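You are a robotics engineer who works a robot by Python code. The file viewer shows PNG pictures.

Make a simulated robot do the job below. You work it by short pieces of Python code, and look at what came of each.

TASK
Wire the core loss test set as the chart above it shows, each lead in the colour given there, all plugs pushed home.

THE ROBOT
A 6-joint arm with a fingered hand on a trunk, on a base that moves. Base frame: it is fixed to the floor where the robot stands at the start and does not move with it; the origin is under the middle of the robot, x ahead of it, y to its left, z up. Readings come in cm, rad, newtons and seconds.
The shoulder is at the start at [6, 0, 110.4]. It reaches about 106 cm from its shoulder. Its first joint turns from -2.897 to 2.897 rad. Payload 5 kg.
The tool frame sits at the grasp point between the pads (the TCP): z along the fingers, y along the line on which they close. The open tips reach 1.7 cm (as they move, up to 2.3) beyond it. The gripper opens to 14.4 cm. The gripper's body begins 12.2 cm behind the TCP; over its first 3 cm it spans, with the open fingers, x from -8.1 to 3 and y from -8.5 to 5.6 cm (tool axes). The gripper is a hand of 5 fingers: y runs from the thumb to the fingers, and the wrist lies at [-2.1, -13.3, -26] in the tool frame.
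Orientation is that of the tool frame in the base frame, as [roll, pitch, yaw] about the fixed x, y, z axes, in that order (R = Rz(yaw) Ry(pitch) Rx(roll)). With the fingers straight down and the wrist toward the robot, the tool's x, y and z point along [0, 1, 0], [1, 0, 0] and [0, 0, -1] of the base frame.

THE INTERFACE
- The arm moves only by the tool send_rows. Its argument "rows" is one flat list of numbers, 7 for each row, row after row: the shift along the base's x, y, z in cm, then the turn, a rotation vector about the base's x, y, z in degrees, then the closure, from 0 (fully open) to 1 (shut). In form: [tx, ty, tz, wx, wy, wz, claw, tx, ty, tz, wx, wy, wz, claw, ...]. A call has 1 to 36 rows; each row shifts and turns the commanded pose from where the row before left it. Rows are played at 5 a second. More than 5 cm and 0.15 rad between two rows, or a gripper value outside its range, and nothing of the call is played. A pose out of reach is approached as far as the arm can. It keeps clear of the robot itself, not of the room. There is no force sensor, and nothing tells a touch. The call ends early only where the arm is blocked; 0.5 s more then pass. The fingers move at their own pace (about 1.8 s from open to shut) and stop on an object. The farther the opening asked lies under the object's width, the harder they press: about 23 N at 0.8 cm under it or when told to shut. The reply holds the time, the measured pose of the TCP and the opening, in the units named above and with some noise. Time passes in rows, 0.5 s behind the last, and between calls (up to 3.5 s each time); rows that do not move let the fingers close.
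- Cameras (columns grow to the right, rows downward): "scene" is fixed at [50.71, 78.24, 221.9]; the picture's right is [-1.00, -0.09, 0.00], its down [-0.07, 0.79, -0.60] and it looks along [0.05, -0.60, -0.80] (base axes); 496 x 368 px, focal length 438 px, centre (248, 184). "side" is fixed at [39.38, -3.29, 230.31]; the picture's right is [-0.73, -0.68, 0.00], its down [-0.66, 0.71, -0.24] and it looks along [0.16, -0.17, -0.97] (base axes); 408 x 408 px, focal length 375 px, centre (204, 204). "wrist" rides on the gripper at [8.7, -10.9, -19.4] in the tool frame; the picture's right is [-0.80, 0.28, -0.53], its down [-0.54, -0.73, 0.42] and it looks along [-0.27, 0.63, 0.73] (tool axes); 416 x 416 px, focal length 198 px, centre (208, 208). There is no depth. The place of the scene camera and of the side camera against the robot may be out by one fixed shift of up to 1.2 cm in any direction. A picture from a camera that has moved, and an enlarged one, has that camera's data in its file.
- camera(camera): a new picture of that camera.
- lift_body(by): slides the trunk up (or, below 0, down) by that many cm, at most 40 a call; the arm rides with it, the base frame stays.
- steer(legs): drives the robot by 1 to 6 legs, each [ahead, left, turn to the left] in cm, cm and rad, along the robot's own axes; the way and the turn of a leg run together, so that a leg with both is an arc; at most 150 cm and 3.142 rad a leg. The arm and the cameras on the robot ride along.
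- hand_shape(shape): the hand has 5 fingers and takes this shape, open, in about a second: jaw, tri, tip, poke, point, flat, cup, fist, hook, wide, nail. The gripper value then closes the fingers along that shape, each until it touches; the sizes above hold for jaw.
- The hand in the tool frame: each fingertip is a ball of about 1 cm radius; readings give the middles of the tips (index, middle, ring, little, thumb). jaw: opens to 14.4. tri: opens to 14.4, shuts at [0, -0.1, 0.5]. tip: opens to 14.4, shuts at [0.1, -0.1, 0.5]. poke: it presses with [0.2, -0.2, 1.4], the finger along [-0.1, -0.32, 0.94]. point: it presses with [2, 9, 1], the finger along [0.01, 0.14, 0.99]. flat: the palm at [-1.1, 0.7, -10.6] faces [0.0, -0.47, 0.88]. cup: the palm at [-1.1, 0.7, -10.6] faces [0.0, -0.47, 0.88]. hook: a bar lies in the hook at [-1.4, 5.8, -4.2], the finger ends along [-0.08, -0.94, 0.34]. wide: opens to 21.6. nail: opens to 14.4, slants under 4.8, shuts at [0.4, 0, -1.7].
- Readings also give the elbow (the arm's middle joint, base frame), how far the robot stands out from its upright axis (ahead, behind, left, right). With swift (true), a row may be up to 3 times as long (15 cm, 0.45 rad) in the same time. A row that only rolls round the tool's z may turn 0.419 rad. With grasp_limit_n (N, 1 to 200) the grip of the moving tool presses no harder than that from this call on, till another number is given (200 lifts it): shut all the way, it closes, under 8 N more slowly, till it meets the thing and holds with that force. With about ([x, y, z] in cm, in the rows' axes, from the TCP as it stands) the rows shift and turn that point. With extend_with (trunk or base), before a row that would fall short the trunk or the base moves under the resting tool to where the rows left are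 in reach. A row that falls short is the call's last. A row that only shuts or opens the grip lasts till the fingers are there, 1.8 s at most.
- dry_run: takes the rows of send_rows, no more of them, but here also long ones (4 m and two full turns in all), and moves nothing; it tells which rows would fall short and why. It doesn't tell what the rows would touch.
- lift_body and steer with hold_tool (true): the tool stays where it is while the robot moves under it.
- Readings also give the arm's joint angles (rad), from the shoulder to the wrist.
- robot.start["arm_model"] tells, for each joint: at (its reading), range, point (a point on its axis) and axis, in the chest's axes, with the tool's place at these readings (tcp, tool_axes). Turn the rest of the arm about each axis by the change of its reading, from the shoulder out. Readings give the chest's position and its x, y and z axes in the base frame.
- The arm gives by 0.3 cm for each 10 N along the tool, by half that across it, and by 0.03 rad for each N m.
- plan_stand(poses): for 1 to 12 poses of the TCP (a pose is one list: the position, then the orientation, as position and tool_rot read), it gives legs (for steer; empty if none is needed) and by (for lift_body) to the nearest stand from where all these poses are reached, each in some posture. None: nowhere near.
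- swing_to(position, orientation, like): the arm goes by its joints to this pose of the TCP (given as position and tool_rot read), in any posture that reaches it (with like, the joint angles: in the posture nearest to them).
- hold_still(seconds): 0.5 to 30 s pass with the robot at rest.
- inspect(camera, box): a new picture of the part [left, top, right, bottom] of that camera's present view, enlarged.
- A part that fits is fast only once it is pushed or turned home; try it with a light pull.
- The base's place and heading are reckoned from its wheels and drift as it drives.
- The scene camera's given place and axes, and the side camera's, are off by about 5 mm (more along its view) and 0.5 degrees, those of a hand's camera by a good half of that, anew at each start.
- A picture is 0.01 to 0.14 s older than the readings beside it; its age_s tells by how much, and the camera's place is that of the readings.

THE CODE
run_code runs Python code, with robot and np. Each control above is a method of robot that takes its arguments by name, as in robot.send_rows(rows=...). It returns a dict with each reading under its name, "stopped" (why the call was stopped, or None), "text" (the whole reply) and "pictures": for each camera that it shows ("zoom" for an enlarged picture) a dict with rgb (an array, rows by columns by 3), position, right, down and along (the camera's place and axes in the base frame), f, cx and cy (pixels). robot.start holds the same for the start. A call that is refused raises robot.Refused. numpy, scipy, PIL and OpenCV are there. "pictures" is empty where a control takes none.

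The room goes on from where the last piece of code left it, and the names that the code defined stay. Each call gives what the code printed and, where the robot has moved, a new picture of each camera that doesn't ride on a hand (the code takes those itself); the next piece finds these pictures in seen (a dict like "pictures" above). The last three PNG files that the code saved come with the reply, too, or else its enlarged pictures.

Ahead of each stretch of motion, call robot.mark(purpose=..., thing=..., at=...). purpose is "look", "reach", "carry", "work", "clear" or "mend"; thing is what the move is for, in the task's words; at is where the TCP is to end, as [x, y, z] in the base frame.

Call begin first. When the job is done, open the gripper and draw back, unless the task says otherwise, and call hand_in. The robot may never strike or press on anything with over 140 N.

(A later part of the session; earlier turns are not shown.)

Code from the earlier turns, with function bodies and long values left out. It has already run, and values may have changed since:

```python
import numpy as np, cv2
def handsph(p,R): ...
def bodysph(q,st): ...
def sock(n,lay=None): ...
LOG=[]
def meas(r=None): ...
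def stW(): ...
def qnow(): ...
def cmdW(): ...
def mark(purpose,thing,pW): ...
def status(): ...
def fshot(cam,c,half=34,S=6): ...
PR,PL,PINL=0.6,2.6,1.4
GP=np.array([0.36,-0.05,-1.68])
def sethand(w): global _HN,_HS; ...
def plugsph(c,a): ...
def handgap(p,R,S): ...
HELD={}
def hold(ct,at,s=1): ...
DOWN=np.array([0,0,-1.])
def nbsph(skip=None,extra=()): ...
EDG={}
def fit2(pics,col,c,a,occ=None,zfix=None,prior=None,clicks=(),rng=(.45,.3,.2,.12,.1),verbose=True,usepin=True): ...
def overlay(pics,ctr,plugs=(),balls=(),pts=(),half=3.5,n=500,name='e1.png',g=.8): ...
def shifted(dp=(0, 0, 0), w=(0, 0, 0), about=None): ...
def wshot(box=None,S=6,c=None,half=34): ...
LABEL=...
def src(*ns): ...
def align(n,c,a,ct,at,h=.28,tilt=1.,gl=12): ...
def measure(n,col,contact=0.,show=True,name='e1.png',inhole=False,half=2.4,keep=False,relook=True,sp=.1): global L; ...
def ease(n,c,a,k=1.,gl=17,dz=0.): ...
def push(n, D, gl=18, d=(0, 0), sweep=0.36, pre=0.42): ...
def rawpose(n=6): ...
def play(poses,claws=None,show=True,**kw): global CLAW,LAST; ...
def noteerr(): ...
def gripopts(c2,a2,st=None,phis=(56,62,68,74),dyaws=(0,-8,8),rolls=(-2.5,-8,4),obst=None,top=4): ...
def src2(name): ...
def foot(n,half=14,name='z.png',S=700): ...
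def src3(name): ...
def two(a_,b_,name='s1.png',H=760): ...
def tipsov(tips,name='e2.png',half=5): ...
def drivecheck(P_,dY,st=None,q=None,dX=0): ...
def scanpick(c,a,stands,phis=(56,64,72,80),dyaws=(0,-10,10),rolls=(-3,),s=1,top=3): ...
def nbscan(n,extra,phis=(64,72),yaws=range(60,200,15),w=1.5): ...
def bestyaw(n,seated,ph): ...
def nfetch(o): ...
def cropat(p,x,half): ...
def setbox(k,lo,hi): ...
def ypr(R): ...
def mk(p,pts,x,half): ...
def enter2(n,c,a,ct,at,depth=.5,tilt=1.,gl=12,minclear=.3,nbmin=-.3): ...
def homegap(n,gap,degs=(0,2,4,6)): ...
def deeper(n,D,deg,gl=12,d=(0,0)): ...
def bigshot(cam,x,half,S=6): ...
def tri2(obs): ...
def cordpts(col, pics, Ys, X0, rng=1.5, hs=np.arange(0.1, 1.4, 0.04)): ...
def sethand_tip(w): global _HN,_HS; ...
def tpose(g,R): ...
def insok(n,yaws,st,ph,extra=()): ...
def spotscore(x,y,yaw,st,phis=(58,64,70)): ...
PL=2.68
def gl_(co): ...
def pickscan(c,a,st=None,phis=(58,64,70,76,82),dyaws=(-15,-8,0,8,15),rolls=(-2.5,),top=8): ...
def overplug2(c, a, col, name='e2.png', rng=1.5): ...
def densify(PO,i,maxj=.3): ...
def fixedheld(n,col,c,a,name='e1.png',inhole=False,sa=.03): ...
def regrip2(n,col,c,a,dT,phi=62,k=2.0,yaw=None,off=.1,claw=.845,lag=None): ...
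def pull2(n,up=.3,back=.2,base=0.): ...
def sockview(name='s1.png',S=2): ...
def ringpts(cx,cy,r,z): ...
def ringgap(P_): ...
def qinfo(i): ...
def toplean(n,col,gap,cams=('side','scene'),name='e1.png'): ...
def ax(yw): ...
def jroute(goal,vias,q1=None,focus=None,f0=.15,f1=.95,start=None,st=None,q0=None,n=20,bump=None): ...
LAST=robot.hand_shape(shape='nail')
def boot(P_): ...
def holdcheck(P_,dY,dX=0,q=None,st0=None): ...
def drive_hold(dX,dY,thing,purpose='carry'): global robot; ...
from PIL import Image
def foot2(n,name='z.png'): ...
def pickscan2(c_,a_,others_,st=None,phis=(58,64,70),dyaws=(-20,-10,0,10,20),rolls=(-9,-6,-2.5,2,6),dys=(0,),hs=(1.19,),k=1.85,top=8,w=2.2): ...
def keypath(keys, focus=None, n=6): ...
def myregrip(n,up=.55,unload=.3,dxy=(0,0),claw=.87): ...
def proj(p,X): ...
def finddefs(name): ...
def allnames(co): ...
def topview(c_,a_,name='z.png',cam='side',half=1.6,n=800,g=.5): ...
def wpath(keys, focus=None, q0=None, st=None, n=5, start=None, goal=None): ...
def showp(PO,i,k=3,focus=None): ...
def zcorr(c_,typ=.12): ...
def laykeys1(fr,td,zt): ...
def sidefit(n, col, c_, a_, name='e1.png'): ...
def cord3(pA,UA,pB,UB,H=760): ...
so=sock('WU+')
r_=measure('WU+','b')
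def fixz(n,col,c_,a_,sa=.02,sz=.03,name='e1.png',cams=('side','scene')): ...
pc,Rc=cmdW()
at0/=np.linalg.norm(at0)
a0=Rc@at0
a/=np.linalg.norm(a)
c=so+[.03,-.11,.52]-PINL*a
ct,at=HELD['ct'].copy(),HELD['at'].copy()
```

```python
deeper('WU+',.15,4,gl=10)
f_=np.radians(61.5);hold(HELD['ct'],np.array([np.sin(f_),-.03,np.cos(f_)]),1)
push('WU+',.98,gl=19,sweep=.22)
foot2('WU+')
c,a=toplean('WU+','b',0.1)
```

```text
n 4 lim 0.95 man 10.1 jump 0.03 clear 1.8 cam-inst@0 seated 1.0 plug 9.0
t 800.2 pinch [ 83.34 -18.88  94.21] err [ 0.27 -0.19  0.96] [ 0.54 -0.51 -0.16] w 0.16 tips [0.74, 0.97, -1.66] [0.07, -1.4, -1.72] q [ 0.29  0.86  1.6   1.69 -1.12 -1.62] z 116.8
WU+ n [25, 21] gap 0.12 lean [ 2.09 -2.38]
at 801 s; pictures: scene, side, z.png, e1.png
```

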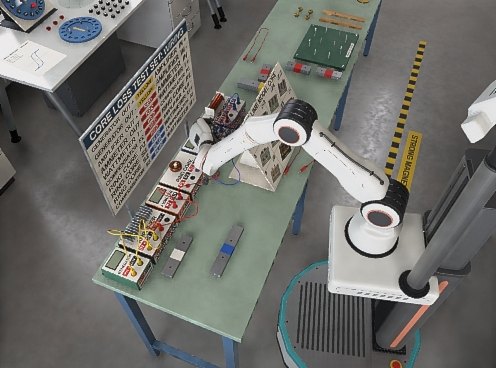

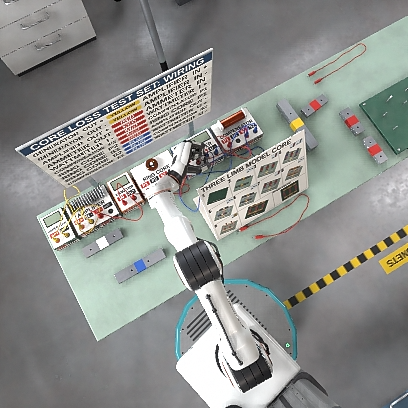

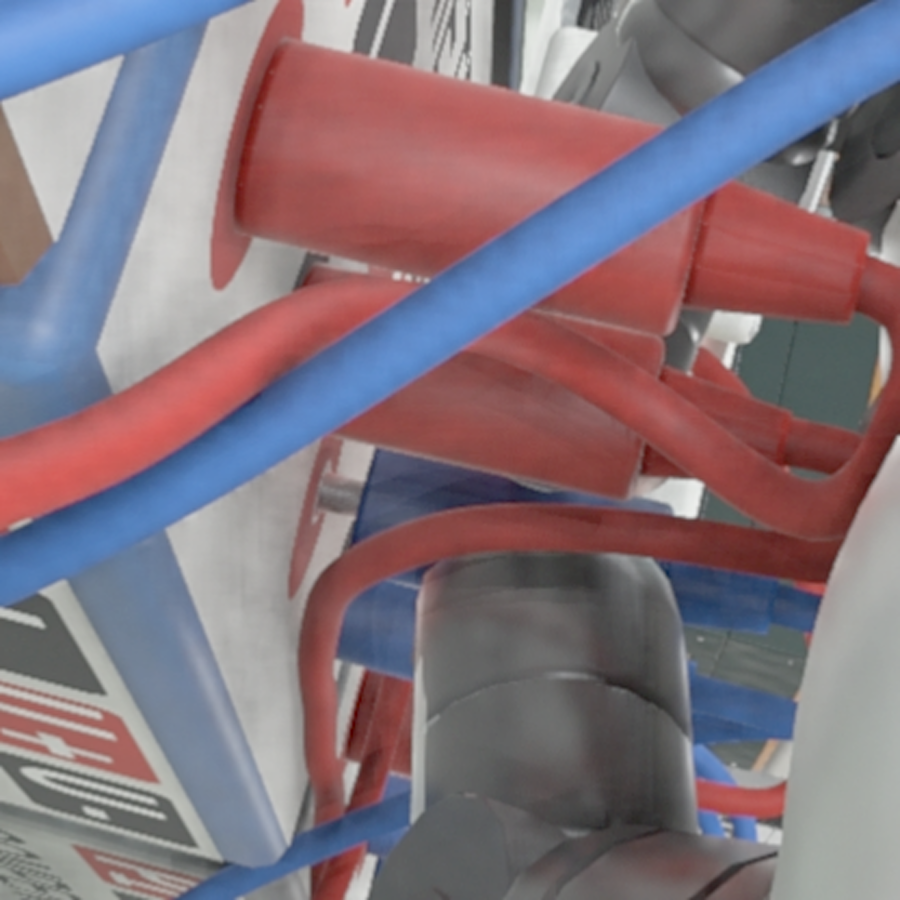

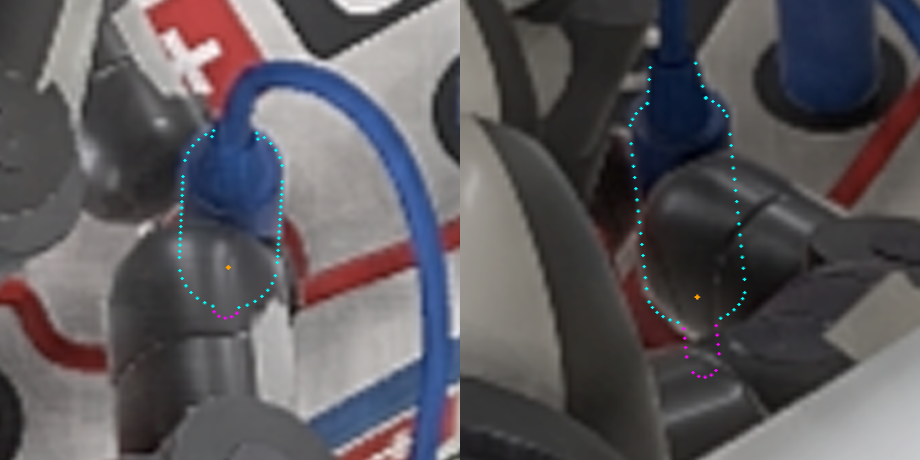

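```python
for nm in ['toplean','ease','myregrip','regrip2','push','foot2','pull2','letgo','homegap','deeper','height','status','awaypts']:
    try:
        d=finddefs(nm)
        print(d[-1] if isinstance(d,(list,tuple)) else d)
    except Exception as e:
        print(nm,'ERR',e)
    print('-----')
```

```text
('code345', "def toplean(n,col,gap,cams=('side','scene'),name='e1.png'):\n    so=sock(n);P=[fshot(k,so+[0,0,1.5]) for k in cams];pc,Rc=cmdW();ft=np.array(LAST['fingertips']);sethand(ft[0,1]-ft[4,1]-2.0)\n    oc=np.vstack([handsph(so+[0,0,gap]-Rc@HELD['ct'],Rc),bodysph(qnow(),stW())[0]]);oc[:,3]-=.12\n    c,a=fit2(P,col,so+[0,0,gap],DOWN,occ=oc,prior=lambda c,a:np.r_[(c+a*(c[2]-so[2])-so)[:2]/.02,(c[2]-so[2]-gap)/.03],usepin=False,verbose=False,rng=(.3,.2,.12,.1))\n    print(n,'n',[len(o[0]) for o in EDG['obs']],'gap %.2f'%(c[2]-so[2]),'lean',np.degrees(-a[:2]))\n    if name:overlay(P,c-1.*a,[(c,a)],pts=[so],half=2.8,n=460,name=name)\n    return c,a")
-----
ease ERR list index out of range
-----
('code424', "def myregrip(n,up=.55,unload=.3,dxy=(0,0),claw=.87):\n    p0_,R0_=cmdW();mark('work','plug in '+LABEL[n],p0_)\n    P1_=(p0_+[0,0,unload],R0_);P2_=(p0_+[dxy[0],dxy[1],unload+up],R0_)\n    play([P1_,P1_,P1_,P1_,((P1_[0]+P2_[0])/2,R0_),P2_,P2_],[1,claw,claw,claw,claw,claw,claw],grasp_limit_n=10,show=False)\n    play([P2_]*2,1.0,grasp_limit_n=10)")
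-----
('code322', "def regrip2(n,col,c,a,dT,phi=62,k=2.0,yaw=None,off=.1,claw=.845,lag=None):\n    pc,Rc=cmdW();lag=max(0,meas()[0][2]-pc[2]-dT[2]) if lag is None else lag;yaw=ypr(Rc)[0] if yaw is None else yaw\n    f=np.radians(phi);at=np.array([np.sin(f),0,np.cos(f)]);hold(GP+[0,-.15,0]+k*at+off*np.array([-at[2],0,at[0]]),at,1)\n    p1,R1=pp(c-dT,yaw,90)\n    P=[(pc+[0,0,lag*.7],Rc),(pc+[0,0,lag],Rc),(pc+[0,0,lag+.05],Rc)];g0=P[-1][0]+Rc@GP;g1=p1+R1@GP;w=rv(R1@Rc.T);m=max(3,int(np.ceil(np.linalg.norm(w)/.05)))\n    for i in range(m):\n        u=(i+1)/m;P.append(pin(g0+(g1-g0)*[u,u,min(1,1.5*u)],Rot.from_rotvec(w*u).as_matrix()@Rc))\n    sethand(2.2);check(P[3:],plug=False,minclear=.1,nbmin=-.5);print('end',handgap(P[-1][0]+dT,P[-1][1],nbsph(n)))\n    mark('mend','plug in '+LABEL[n],P[-1][0]);play(P,claw,grasp_limit_n=6)")
-----
push ERR list index out of range
-----
('code398', "def foot2(n,name='z.png'):\n    pB=wshot(c=sock(n)+[0,0,.2],half=8,S=6);im=pB['rgb'].astype(float);im=(255*(im/255)**.55).astype(np.uint8)\n    Image.fromarray(cv2.resize(im,(900,900),interpolation=cv2.INTER_CUBIC)).save(name)")
-----
('code325', "def pull2(n,up=.3,back=.2,base=0.):\n    lag=max(0,meas()[0][2]-cmdW()[0][2]-base);d=-thumbdir()*back;mark('work','plug in '+LABEL[n],cmdW()[0]+[0,0,up+lag])\n    play([shifted(d*.6+[0,0,lag*.7]),shifted(d+[0,0,lag+up*.5]),shifted(d+[0,0,lag+up])],1.0,grasp_limit_n=4)")
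-----
letgo ERR list index out of range
-----
('code263', "def homegap(n,gap,degs=(0,2,4,6)):\n    sethand(1.);pc,Rc=cmdW();piv=pc+Rc@GP;ax=Rc[:,1].copy()\n    for deg in degs:\n        P_=shifted([0,0,-gap-.05],ax*np.radians(deg),piv);aT=P_[1].T@DOWN;i=track([P_],stW(),qnow(),verbose=False);g=handgap(*P_,nbsph(n));k=min(g,key=g.get)\n        print(deg,'phi %.0f'%np.degrees(np.arctan2(aT[0],aT[2])),'nb %.1f %s'%(g[k],k),'env %.1f %s-%s'%i['clear'][:3],'lim',round(i['lim'],2))")
-----
('code264', "def deeper(n,D,deg,gl=12,d=(0,0)):\n    pc,Rc=cmdW();piv=pc+Rc@GP;ax=Rc[:,1].copy();d=np.r_[d,0.]\n    P_=[shifted(d*.5+[0,0,-D*.45]),shifted(d+[0,0,-D*.85],ax*np.radians(deg*.2),piv),shifted(d+[0,0,-D],ax*np.radians(deg*.6),piv),shifted(d+[0,0,-D],ax*np.radians(deg),piv)]\n    sethand(1.);check(P_,plug=False,minclear=.2,nbmin=-.4);mark('work','plug into '+LABEL[n],P_[-1][0]);return play(P_,1.0,grasp_limit_n=gl,show=False)")
-----
('code65', "def height(n,col,pics=None,z0=.15,name='e1.png',occ=True):\n    so=sock(n);P=pics or [fshot(k,so+[0,0,2]) for k in ('side','scene')]\n    c,a=fit2(P,col,so+[0,0,z0],DOWN,occ=handnow() if occ else None,usepin=False,verbose=False,prior=lambda c,a:np.r_[(c+a*(c[2]-so[2])-so)[:2]/.015,a[:2]/.012],rng=(.3,.2,.12,.1))\n    print(n,'gap %.2f'%(c[2]-so[2]),'sd %.2f'%EDG['tipsd'][2],'lean',np.degrees(-a[:2]),'n',[len(o[0]) for o in EDG['obs']])\n    return overlay(P,so+[0,0,2.2],[(so,DOWN)],half=2.2,n=400,g=.6,name=name)")
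-----
status ERR list index out of range
-----
awaypts ERR list index out of range
-----
at 801 s; pictures: none, as the robot has not moved
```

```python
def sh(nm):
    try:
        d=finddefs(nm)
        if d: print(d[-1][1]);return
    except Exception as e: pass
    try: print(src(nm))
    except Exception as e: print(nm,'ERR',e)
for nm in ['ease','push','letgo','status','awaypts','fshot','wshot','two','overlay','fit2','nbsph','handgap','thumbdir','shifted','play','check']:
    sh(nm);print('-----')
```

```text
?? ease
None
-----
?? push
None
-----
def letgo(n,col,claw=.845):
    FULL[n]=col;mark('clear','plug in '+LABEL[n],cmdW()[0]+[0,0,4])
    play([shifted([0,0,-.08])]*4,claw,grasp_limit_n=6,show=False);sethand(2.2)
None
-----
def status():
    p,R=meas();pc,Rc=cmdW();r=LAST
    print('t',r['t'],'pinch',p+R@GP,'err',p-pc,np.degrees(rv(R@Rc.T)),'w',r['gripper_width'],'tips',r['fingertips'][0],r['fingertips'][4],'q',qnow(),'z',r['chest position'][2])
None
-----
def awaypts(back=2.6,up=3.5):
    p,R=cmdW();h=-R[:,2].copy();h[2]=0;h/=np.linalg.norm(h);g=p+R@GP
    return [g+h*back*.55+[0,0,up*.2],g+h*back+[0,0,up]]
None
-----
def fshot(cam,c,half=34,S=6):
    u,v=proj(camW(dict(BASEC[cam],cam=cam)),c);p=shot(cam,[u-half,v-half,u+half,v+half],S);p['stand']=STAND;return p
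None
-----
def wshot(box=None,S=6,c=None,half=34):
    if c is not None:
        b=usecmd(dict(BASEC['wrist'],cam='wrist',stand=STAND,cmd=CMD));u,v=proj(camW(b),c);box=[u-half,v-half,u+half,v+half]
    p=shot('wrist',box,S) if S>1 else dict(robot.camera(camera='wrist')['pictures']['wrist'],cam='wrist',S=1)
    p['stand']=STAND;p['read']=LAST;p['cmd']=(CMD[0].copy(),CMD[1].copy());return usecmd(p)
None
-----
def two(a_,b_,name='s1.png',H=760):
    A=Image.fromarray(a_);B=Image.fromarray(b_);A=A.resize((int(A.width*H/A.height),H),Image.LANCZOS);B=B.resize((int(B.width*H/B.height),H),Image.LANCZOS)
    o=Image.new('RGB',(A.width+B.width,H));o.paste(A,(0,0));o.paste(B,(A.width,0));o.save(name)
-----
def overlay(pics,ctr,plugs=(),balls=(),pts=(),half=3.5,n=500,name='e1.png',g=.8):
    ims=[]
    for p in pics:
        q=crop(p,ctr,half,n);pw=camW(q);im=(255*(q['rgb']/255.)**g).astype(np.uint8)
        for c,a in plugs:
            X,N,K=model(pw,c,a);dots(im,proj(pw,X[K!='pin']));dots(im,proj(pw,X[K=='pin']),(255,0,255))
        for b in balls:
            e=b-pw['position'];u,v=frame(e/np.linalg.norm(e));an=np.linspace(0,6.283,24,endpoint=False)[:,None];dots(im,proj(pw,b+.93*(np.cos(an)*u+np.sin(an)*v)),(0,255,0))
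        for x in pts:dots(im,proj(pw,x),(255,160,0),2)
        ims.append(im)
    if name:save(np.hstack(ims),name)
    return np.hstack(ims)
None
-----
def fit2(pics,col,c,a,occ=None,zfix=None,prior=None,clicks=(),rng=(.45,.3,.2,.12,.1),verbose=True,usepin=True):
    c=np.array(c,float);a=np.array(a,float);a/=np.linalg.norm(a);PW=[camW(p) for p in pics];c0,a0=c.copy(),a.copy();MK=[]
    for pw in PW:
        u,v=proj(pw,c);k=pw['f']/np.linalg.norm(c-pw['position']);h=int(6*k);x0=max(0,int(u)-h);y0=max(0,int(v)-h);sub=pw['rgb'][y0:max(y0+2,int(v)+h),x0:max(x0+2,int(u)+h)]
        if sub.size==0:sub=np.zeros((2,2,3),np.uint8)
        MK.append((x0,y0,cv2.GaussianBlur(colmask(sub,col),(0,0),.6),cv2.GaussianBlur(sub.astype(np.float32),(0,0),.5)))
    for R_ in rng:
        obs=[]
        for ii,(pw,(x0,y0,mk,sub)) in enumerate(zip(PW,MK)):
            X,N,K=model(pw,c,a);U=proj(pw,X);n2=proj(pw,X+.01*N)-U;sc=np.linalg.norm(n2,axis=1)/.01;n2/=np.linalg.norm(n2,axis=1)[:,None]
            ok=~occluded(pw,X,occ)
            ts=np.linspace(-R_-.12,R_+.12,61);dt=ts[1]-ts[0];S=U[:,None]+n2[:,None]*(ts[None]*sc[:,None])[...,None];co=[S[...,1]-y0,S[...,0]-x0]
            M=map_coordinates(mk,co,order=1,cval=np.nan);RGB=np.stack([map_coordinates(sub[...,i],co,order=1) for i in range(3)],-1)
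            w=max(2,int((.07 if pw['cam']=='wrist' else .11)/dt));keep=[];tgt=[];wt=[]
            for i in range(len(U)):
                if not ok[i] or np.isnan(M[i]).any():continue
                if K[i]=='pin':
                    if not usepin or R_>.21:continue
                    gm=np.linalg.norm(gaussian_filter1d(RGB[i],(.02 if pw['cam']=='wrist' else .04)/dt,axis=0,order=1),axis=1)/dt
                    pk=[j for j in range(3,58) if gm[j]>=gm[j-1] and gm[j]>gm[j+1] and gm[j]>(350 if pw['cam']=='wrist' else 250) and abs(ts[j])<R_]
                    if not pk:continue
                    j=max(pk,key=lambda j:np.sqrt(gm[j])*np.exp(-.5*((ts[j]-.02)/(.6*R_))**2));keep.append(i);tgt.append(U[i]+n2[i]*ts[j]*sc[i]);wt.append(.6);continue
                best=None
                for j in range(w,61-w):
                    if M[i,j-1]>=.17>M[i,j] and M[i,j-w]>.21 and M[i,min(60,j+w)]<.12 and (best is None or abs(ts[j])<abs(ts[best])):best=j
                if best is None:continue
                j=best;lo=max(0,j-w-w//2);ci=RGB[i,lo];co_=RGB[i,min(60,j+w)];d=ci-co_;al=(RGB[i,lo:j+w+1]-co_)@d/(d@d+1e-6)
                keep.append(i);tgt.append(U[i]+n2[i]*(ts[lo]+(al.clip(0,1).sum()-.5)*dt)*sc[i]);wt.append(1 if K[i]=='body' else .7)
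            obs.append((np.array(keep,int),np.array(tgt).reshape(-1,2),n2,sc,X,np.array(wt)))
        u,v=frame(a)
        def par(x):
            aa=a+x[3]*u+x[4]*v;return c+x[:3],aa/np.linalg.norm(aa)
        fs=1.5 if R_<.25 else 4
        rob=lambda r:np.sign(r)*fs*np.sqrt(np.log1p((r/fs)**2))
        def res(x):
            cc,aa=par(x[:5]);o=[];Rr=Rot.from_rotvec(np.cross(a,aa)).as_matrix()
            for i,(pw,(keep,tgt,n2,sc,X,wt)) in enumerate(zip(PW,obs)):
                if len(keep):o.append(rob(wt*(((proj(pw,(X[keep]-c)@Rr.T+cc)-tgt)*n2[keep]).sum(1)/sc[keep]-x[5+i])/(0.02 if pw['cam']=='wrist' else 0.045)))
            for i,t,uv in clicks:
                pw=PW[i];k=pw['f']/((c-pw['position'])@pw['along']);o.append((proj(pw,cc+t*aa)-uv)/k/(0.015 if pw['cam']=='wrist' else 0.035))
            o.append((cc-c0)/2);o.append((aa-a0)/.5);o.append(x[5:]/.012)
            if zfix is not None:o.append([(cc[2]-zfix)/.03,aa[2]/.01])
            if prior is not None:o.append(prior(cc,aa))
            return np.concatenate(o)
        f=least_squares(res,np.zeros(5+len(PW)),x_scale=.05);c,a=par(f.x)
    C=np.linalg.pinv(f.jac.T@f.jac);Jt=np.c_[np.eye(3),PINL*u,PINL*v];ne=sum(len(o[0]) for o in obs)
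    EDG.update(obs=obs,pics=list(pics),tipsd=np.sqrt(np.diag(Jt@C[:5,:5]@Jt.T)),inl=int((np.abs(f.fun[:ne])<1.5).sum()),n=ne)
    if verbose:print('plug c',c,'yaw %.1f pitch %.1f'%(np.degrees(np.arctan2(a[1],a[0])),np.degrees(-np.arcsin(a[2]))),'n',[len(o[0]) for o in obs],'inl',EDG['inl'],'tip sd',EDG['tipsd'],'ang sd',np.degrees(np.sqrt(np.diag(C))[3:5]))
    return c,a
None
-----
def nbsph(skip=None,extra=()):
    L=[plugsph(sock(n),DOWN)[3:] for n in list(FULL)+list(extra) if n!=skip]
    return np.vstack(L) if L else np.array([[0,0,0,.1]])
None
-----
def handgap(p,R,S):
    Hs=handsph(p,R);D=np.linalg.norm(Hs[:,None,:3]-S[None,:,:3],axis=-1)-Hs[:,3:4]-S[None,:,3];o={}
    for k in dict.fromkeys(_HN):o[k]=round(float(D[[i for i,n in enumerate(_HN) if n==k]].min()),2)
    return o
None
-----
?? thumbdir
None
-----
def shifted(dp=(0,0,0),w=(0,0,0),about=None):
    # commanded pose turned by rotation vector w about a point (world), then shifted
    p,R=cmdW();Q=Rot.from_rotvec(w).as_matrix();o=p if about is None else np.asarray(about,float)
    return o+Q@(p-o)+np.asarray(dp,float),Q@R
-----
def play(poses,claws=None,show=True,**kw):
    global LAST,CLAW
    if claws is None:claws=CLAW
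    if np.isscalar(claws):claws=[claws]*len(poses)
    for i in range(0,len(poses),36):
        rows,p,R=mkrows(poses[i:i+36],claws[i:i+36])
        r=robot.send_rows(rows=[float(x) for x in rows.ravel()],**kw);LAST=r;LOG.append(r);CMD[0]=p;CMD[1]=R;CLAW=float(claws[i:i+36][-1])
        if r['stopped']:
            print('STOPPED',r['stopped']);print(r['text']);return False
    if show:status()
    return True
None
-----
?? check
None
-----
at 801 s; pictures: none, as the robot has not moved
```

```python
status()
c,a=toplean('WU+','b',0.36)
foot2('WU+')
so=sock('WU+')
pS=fshot('scene',so+[0,0,2],half=30);pD=fshot('side',so+[0,0,2],half=30)
two(pS['rgb'],pD['rgb'],'s1.png',700)
```

```text
t 800.2 pinch [ 83.34 -18.88  94.21] err [ 0.27 -0.19  0.96] [ 0.54 -0.51 -0.16] w 0.16 tips [0.74, 0.97, -1.66] [0.07, -1.4, -1.72] q [ 0.29  0.86  1.6   1.69 -1.12 -1.62] z 116.8
WU+ n [23, 24] gap 0.34 lean [ 1.  -0.8]
at 801 s; pictures: e1.png, z.png, s1.png
```

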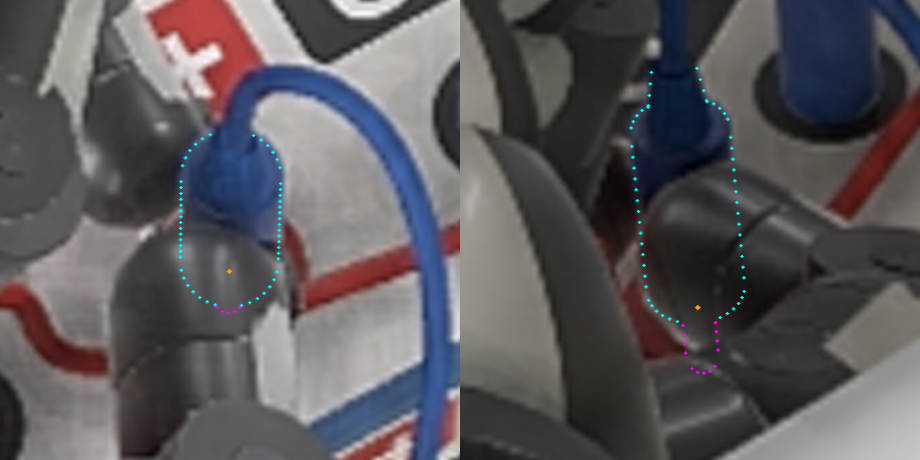

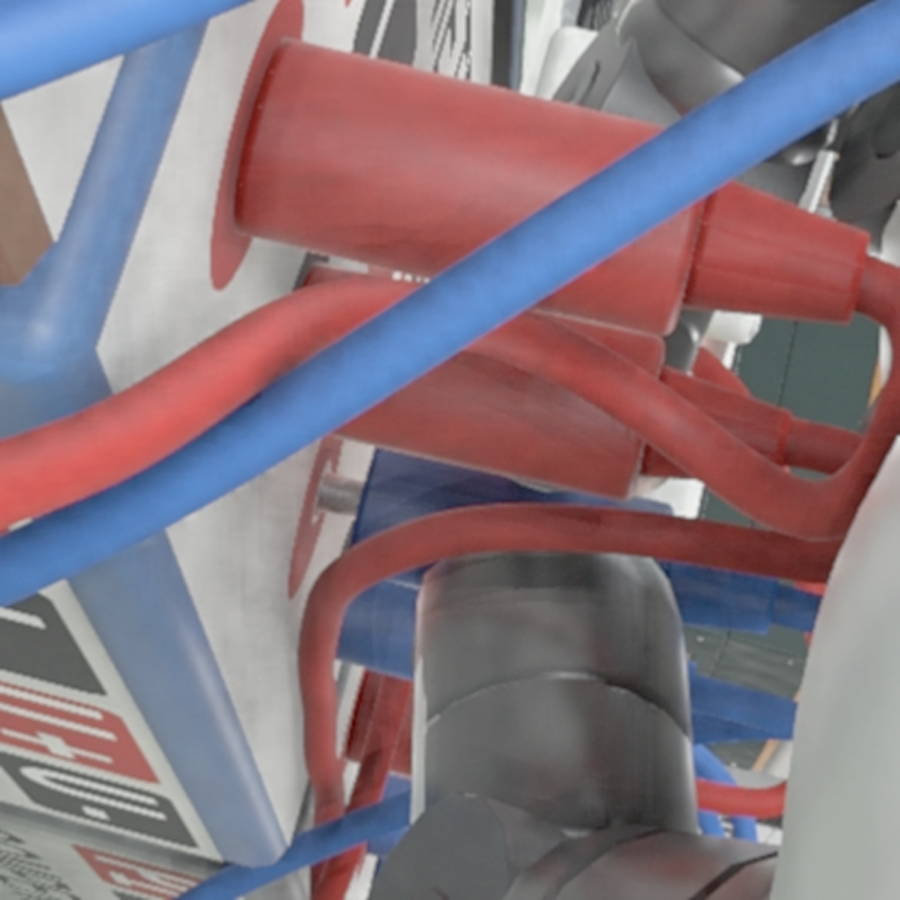

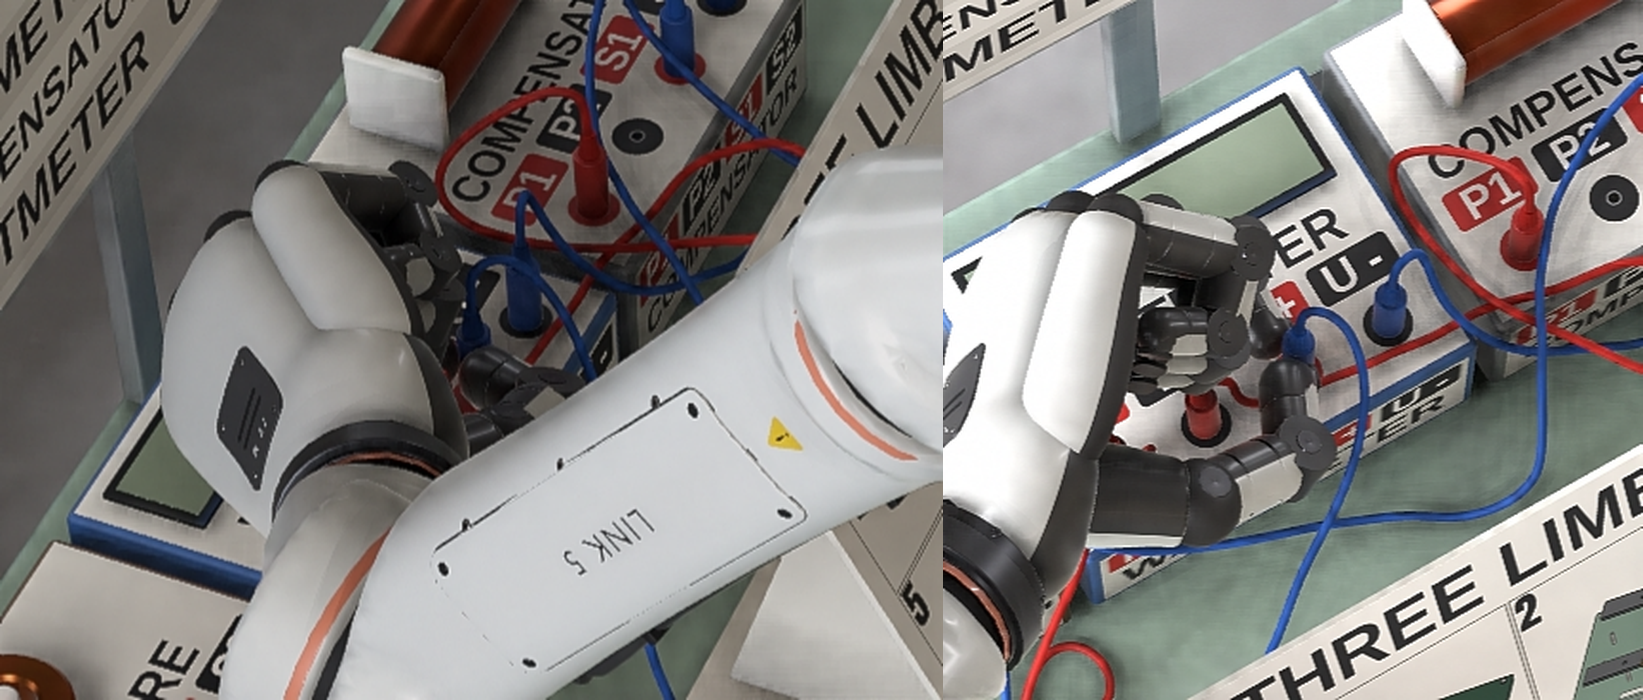

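```python
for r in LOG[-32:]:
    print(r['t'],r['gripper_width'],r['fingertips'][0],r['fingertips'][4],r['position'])
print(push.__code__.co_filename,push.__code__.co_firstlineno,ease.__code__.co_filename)
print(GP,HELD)
sh('finddefs')
sh('src')
```

```text
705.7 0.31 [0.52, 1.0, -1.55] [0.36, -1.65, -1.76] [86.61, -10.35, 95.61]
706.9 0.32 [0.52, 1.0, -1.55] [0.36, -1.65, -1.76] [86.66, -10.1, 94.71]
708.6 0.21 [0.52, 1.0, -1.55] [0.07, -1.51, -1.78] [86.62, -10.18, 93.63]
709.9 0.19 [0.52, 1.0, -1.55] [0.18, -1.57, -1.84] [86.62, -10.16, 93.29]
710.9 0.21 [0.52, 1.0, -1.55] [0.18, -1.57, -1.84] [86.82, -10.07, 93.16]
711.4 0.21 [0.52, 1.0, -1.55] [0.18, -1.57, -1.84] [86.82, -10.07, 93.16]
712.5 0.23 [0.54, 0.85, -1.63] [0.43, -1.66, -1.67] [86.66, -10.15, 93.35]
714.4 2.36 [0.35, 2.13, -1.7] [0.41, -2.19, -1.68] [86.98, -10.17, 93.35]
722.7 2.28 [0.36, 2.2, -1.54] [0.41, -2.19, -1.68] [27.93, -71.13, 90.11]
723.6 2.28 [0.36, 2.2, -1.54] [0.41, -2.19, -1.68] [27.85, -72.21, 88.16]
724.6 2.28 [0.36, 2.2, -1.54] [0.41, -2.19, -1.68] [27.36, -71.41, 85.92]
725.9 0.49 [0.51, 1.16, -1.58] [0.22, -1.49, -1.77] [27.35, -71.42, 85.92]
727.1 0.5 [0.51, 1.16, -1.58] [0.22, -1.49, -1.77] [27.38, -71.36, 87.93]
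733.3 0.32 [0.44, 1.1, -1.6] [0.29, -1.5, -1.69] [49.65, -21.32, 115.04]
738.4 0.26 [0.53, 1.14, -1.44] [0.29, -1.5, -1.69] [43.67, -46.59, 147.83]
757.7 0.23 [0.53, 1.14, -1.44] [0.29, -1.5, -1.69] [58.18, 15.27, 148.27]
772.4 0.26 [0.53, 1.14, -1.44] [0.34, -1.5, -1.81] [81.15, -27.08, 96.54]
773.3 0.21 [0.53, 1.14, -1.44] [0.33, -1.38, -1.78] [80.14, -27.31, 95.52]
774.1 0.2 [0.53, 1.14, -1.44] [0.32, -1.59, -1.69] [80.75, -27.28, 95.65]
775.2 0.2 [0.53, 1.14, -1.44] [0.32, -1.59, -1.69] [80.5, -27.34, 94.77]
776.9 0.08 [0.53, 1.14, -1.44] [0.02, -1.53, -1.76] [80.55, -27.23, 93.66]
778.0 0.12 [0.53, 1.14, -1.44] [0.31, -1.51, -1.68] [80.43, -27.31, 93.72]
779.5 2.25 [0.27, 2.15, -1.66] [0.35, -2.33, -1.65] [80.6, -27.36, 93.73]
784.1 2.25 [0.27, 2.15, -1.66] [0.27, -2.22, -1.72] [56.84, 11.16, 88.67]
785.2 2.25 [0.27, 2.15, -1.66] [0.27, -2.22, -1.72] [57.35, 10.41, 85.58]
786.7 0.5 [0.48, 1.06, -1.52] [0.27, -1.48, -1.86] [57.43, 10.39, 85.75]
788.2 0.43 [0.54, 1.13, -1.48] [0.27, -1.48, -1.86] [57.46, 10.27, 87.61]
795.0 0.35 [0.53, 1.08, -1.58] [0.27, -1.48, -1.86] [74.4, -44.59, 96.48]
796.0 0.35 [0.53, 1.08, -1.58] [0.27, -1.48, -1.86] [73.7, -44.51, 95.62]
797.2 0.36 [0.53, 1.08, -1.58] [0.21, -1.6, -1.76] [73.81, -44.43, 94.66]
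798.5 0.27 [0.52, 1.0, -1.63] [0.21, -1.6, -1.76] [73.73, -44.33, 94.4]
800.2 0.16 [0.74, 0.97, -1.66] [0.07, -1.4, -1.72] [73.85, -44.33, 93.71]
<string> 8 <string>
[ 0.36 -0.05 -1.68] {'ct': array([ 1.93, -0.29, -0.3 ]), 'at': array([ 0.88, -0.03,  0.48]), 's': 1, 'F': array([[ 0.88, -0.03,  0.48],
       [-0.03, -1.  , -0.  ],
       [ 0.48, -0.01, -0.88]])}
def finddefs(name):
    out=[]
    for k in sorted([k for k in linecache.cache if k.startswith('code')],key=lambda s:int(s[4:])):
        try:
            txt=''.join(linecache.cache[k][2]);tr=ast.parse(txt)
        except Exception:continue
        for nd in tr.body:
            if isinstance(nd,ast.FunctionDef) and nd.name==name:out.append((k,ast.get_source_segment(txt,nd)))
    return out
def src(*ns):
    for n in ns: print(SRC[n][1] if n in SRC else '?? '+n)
at 801 s; pictures: none, as the robot has not moved
```

```python
pW=wshot(box=[120,100,330,310],S=5)
im=(255*(pW['rgb']/255.)**.6).astype(np.uint8);Image.fromarray(im).save('z.png')
p,R=meas();sethand(.4)
print(handgap(p,R,nbsph('WU+')))
for n in ['WI+','WI-','WU-']:print(n,handgap(p,R,plugsph(sock(n),DOWN)))
print(LAST['text'])
pS=fshot('scene',so+[0,4,3],half=18);pD=fshot('side',so+[0,4,3],half=18)
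g=lambda p:(255*(p['rgb']/255.)**.6).astype(np.uint8)
two(g(pS),g(pD),'s1.png',800)
```

```text
{'palm': 1.54, 'thumb': 1.59, 'index': 2.57, 'curl': 0.88, 'cam': 4.97}
WI+ {'palm': 1.54, 'thumb': 1.59, 'index': 3.64, 'curl': 3.42, 'cam': 12.57}
WI- {'palm': 3.06, 'thumb': 1.7, 'index': 2.73, 'curl': 0.88, 'cam': 15.92}
WU- {'palm': 9.42, 'thumb': 3.26, 'index': 2.57, 'curl': 4.62, 'cam': 23.22}
t: 800.2
position: [73.85, -44.33, 93.71]
tool_rot: [3.038, 1.062, 0.908]
gripper_width: 0.16
shape: nail
fingertips: [[0.74, 0.97, -1.66], [-1.23, -0.26, -8.49], [-3.59, -0.59, -9.26], [-5.3, -0.74, -9.95], [0.07, -1.4, -1.72]]
joint angles: [0.288, 0.859, 0.0, 1.604, 1.691, -1.119, -1.625]
elbow: [46.91, -7.77, 137.05]
joints allow a turn about the tool's z of: [1.571, -0.698]
trunk travel left (down, up): [-57.7, 1.3]
robot x, y, heading: [13.92, 3.52, -0.089]
stands out: [74.4, 31.9, 31.9, 43.6]
chest position: [14.02, 3.8, 116.8]
chest axes: [[0.9954, -0.0957, -0.0006], [0.0957, 0.9954, -0.0001], [0.0006, 0.0, 1.0]]
at 801 s; pictures: z.png, s1.png
```

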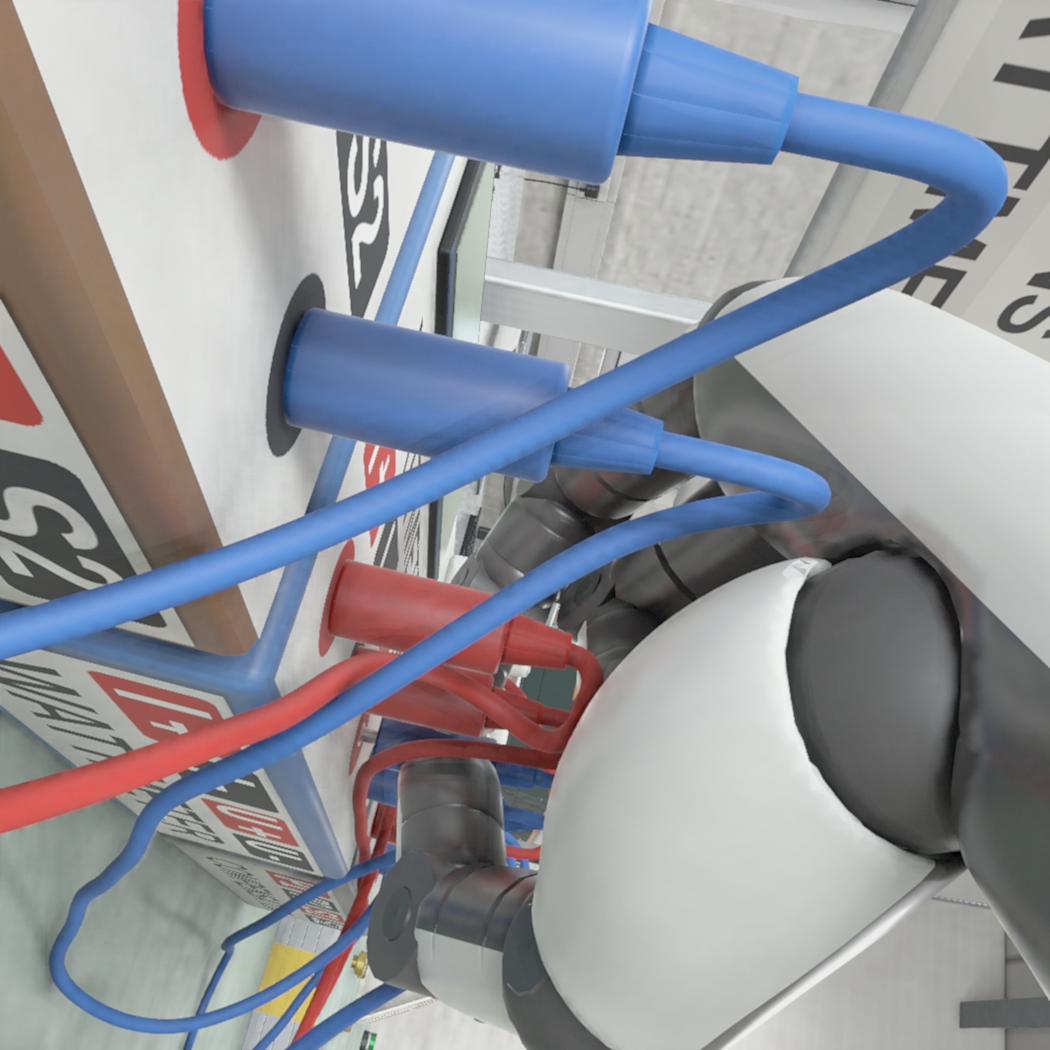

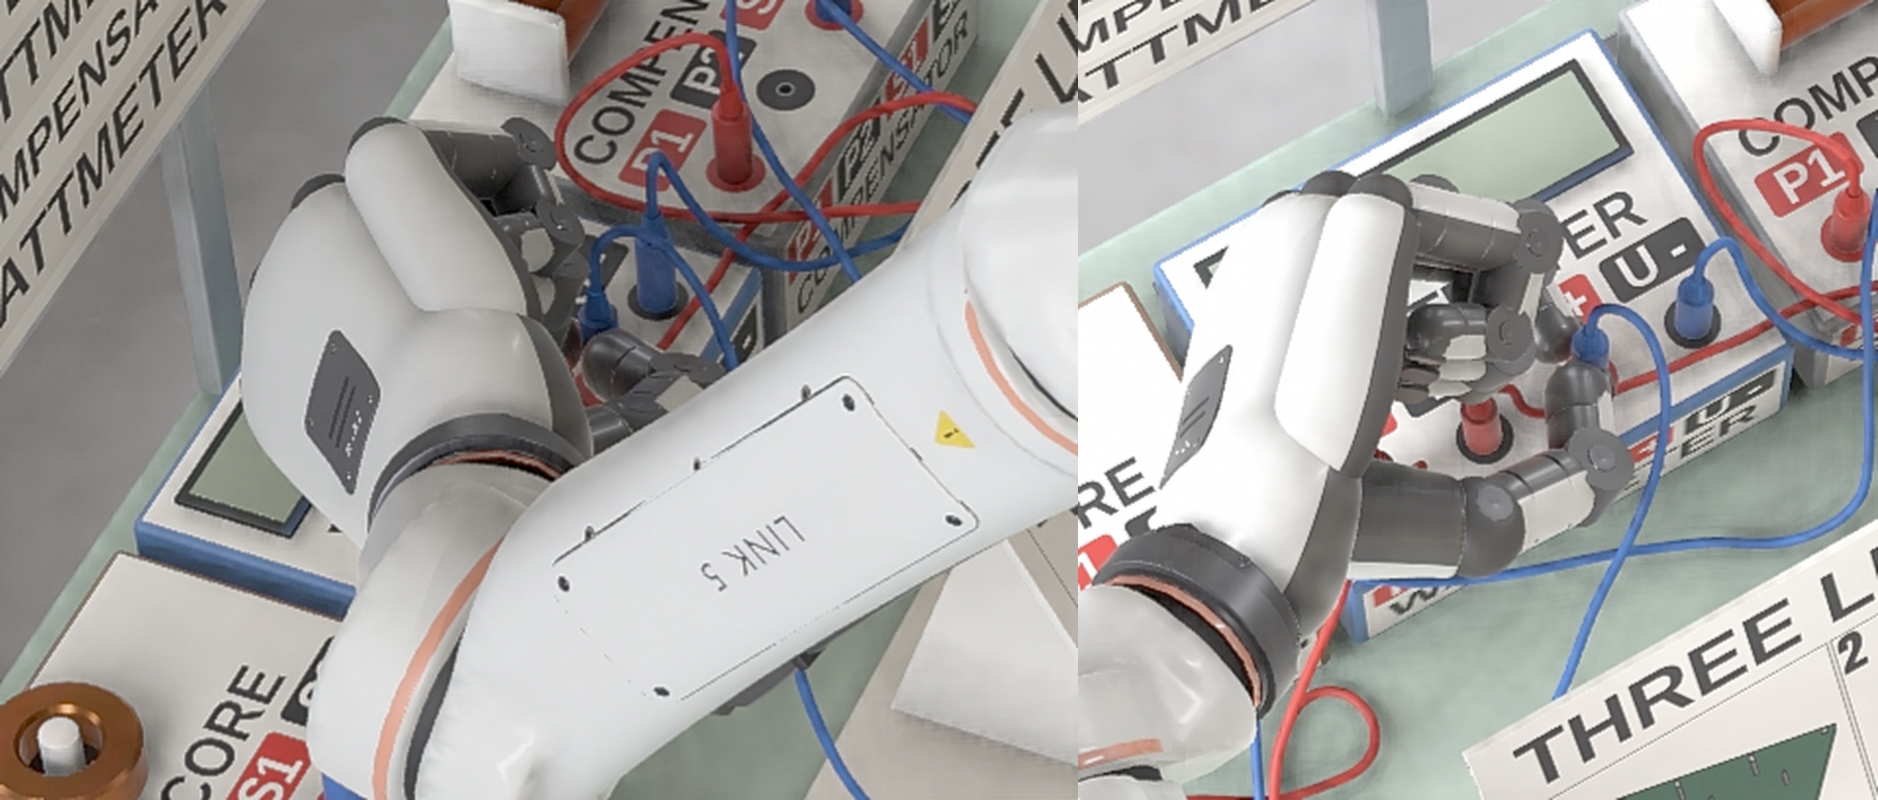

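```python
import linecache
ease('WU+',c,a,k=1.6,gl=20,dz=0.)
foot2('WU+')
c,a=toplean('WU+','b',0.25)
```

```text
ease [-0.1   0.08]
t 801.7 pinch [ 83.21 -18.86  94.05] err [ 0.24 -0.25  0.8 ] [ 0.54 -0.48 -0.27] w 0.04 tips [0.54, 1.01, -1.51] [0.01, -1.39, -1.67] q [ 0.29  0.86  1.61  1.69 -1.12 -1.62] z 116.8
WU+ n [22, 22] gap 0.24 lean [-3.39 -0.51]
at 802 s; pictures: scene, side, z.png, e1.png
```

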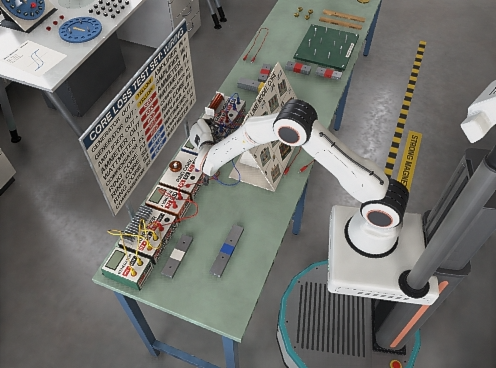

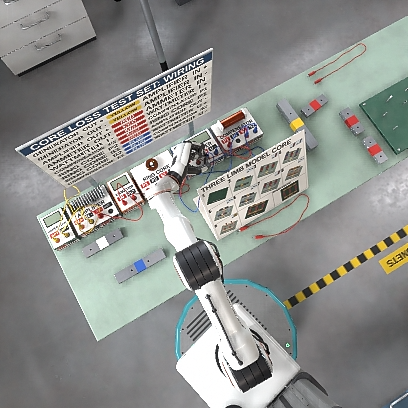

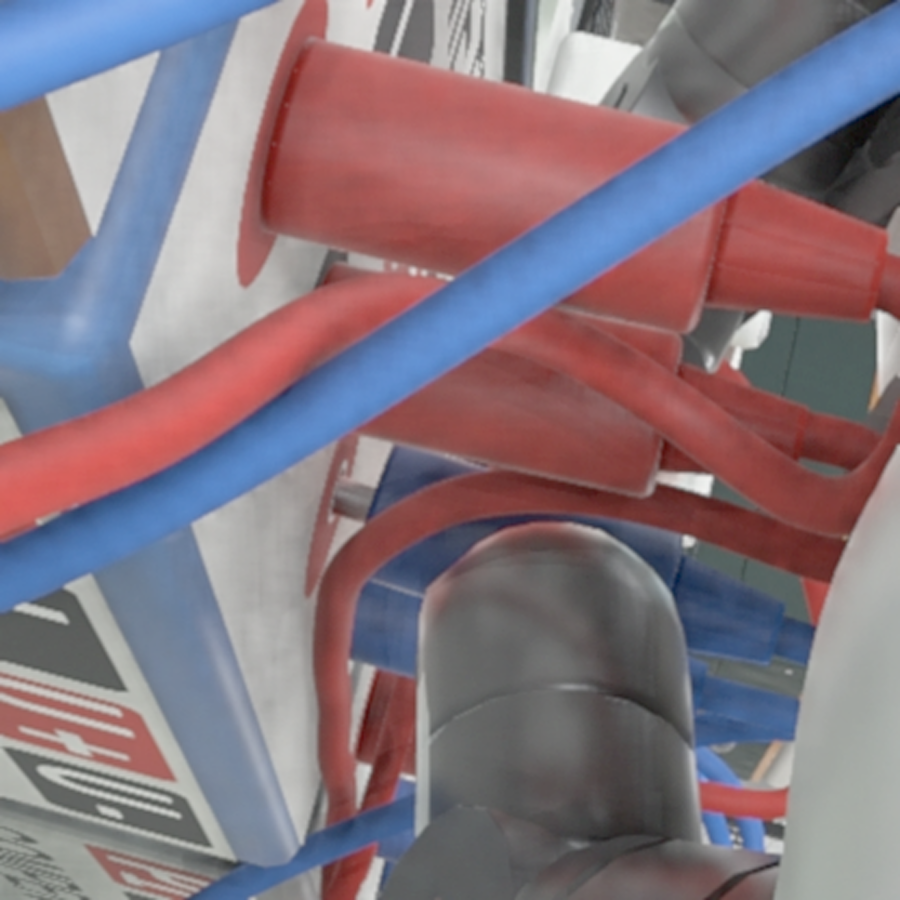

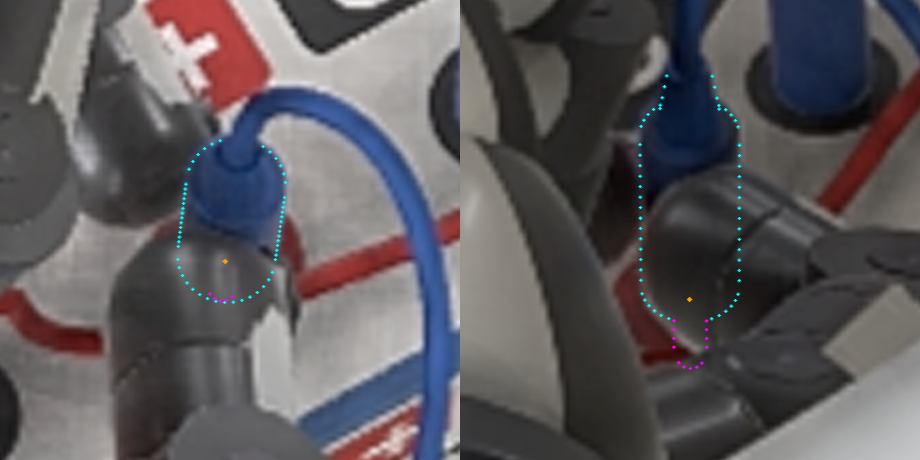

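```python
mark('mend','plug in '+LABEL['WU+'],cmdW()[0]+[0,0,1.0])
play([shifted([.1,-.05,.35]),shifted([.2,-.1,.65]),shifted([.22,-.12,.9]),shifted([.22,-.12,1.05])],1.0,grasp_limit_n=10)
foot2('WU+')
c,a=toplean('WU+','b',0.65)
```

```text
t 803.0 pinch [ 83.07 -18.84  94.31] err [-0.13 -0.11  0.02] [ 0.34 -0.01 -0.34] w 0.0 tips [0.63, 1.04, -1.53] [0.24, -1.36, -1.73] q [ 0.29  0.85  1.61  1.7  -1.12 -1.64] z 116.86
WU+ n [23, 13] gap 0.65 lean [-4.07 -0.46]
at 803 s; pictures: scene, side, z.png, e1.png
```

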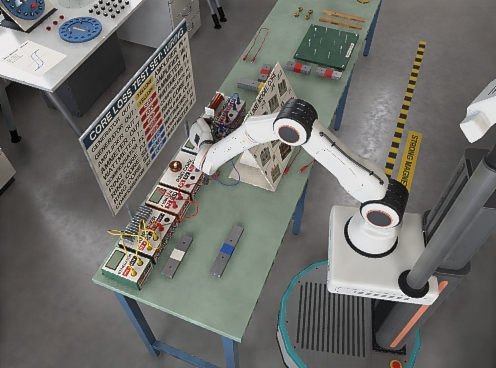

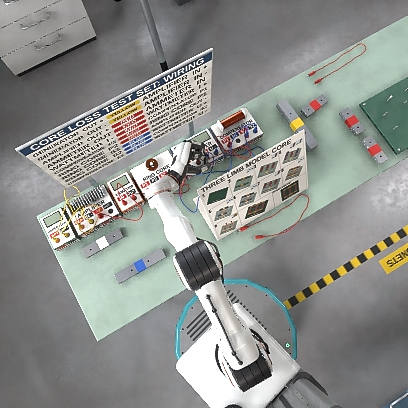

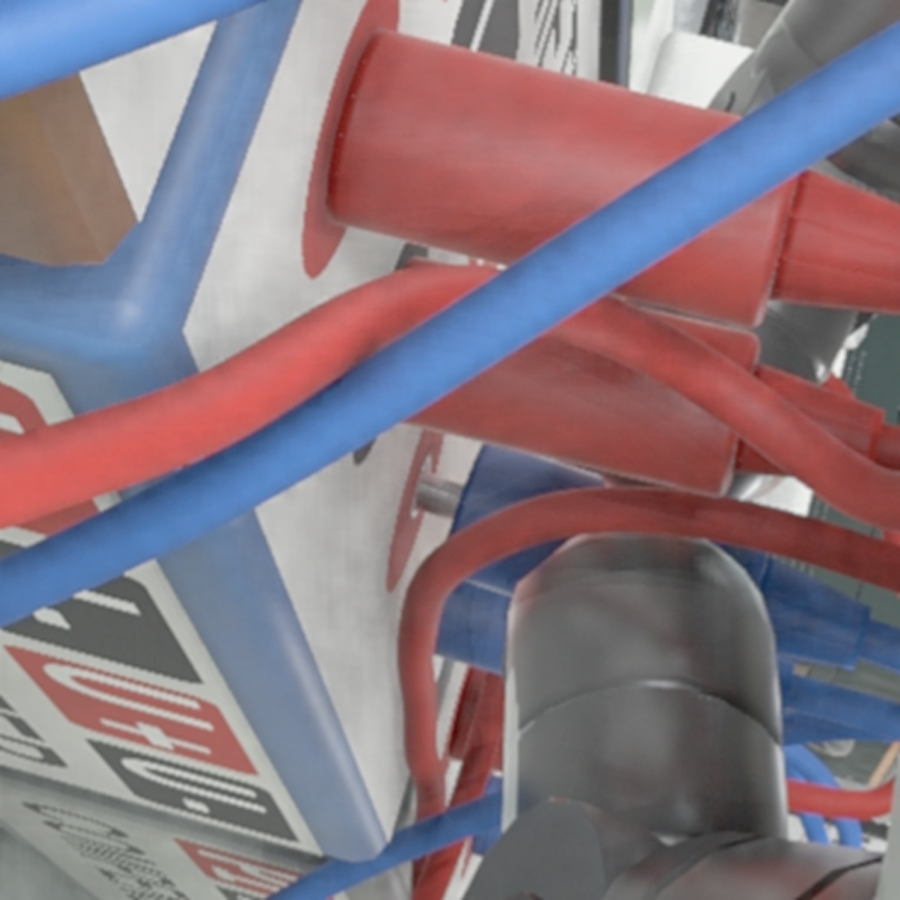

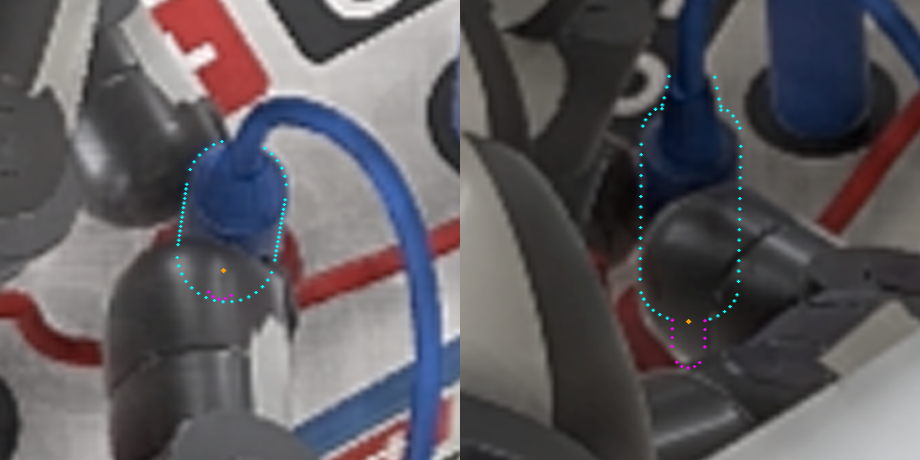

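```python
c=so+[0,0,.33];a=DOWN.copy()
regrip2('WU+','b',c,a,np.array([-.05,-.05,.12]),phi=61,k=2.2,off=.05,lag=0.)
foot2('WU+')
c_,a_=toplean('WU+','b',0.33)
pS=fshot('scene',so+[0,0,1],half=10);pD=fshot('side',so+[0,0,1],half=10)
two(g(pS),g(pD),'s1.png',800)
```

```text
n 3 lim 0.96 man 9.7 jump 0.03 clear 2.6 cam-inst@0 seated 1.1 plug 9.0
end {'palm': 2.05, 'thumb': 1.98, 'index': 2.48, 'curl': 1.5, 'cam': 4.77}
t 805.3 pinch [ 83.53 -19.3   94.76] err [-0.02 -0.12  0.23] [ 0.03 -0.02 -0.39] w 2.24 tips [0.41, 2.16, -1.61] [0.33, -2.25, -1.75] q [ 0.3   0.85  1.58  1.74 -1.09 -1.73] z 116.87
WU+ n [24, 19] gap 0.33 lean [-1.39 -0.74]
at 805 s; pictures: scene, side, z.png, e1.png, s1.png
```

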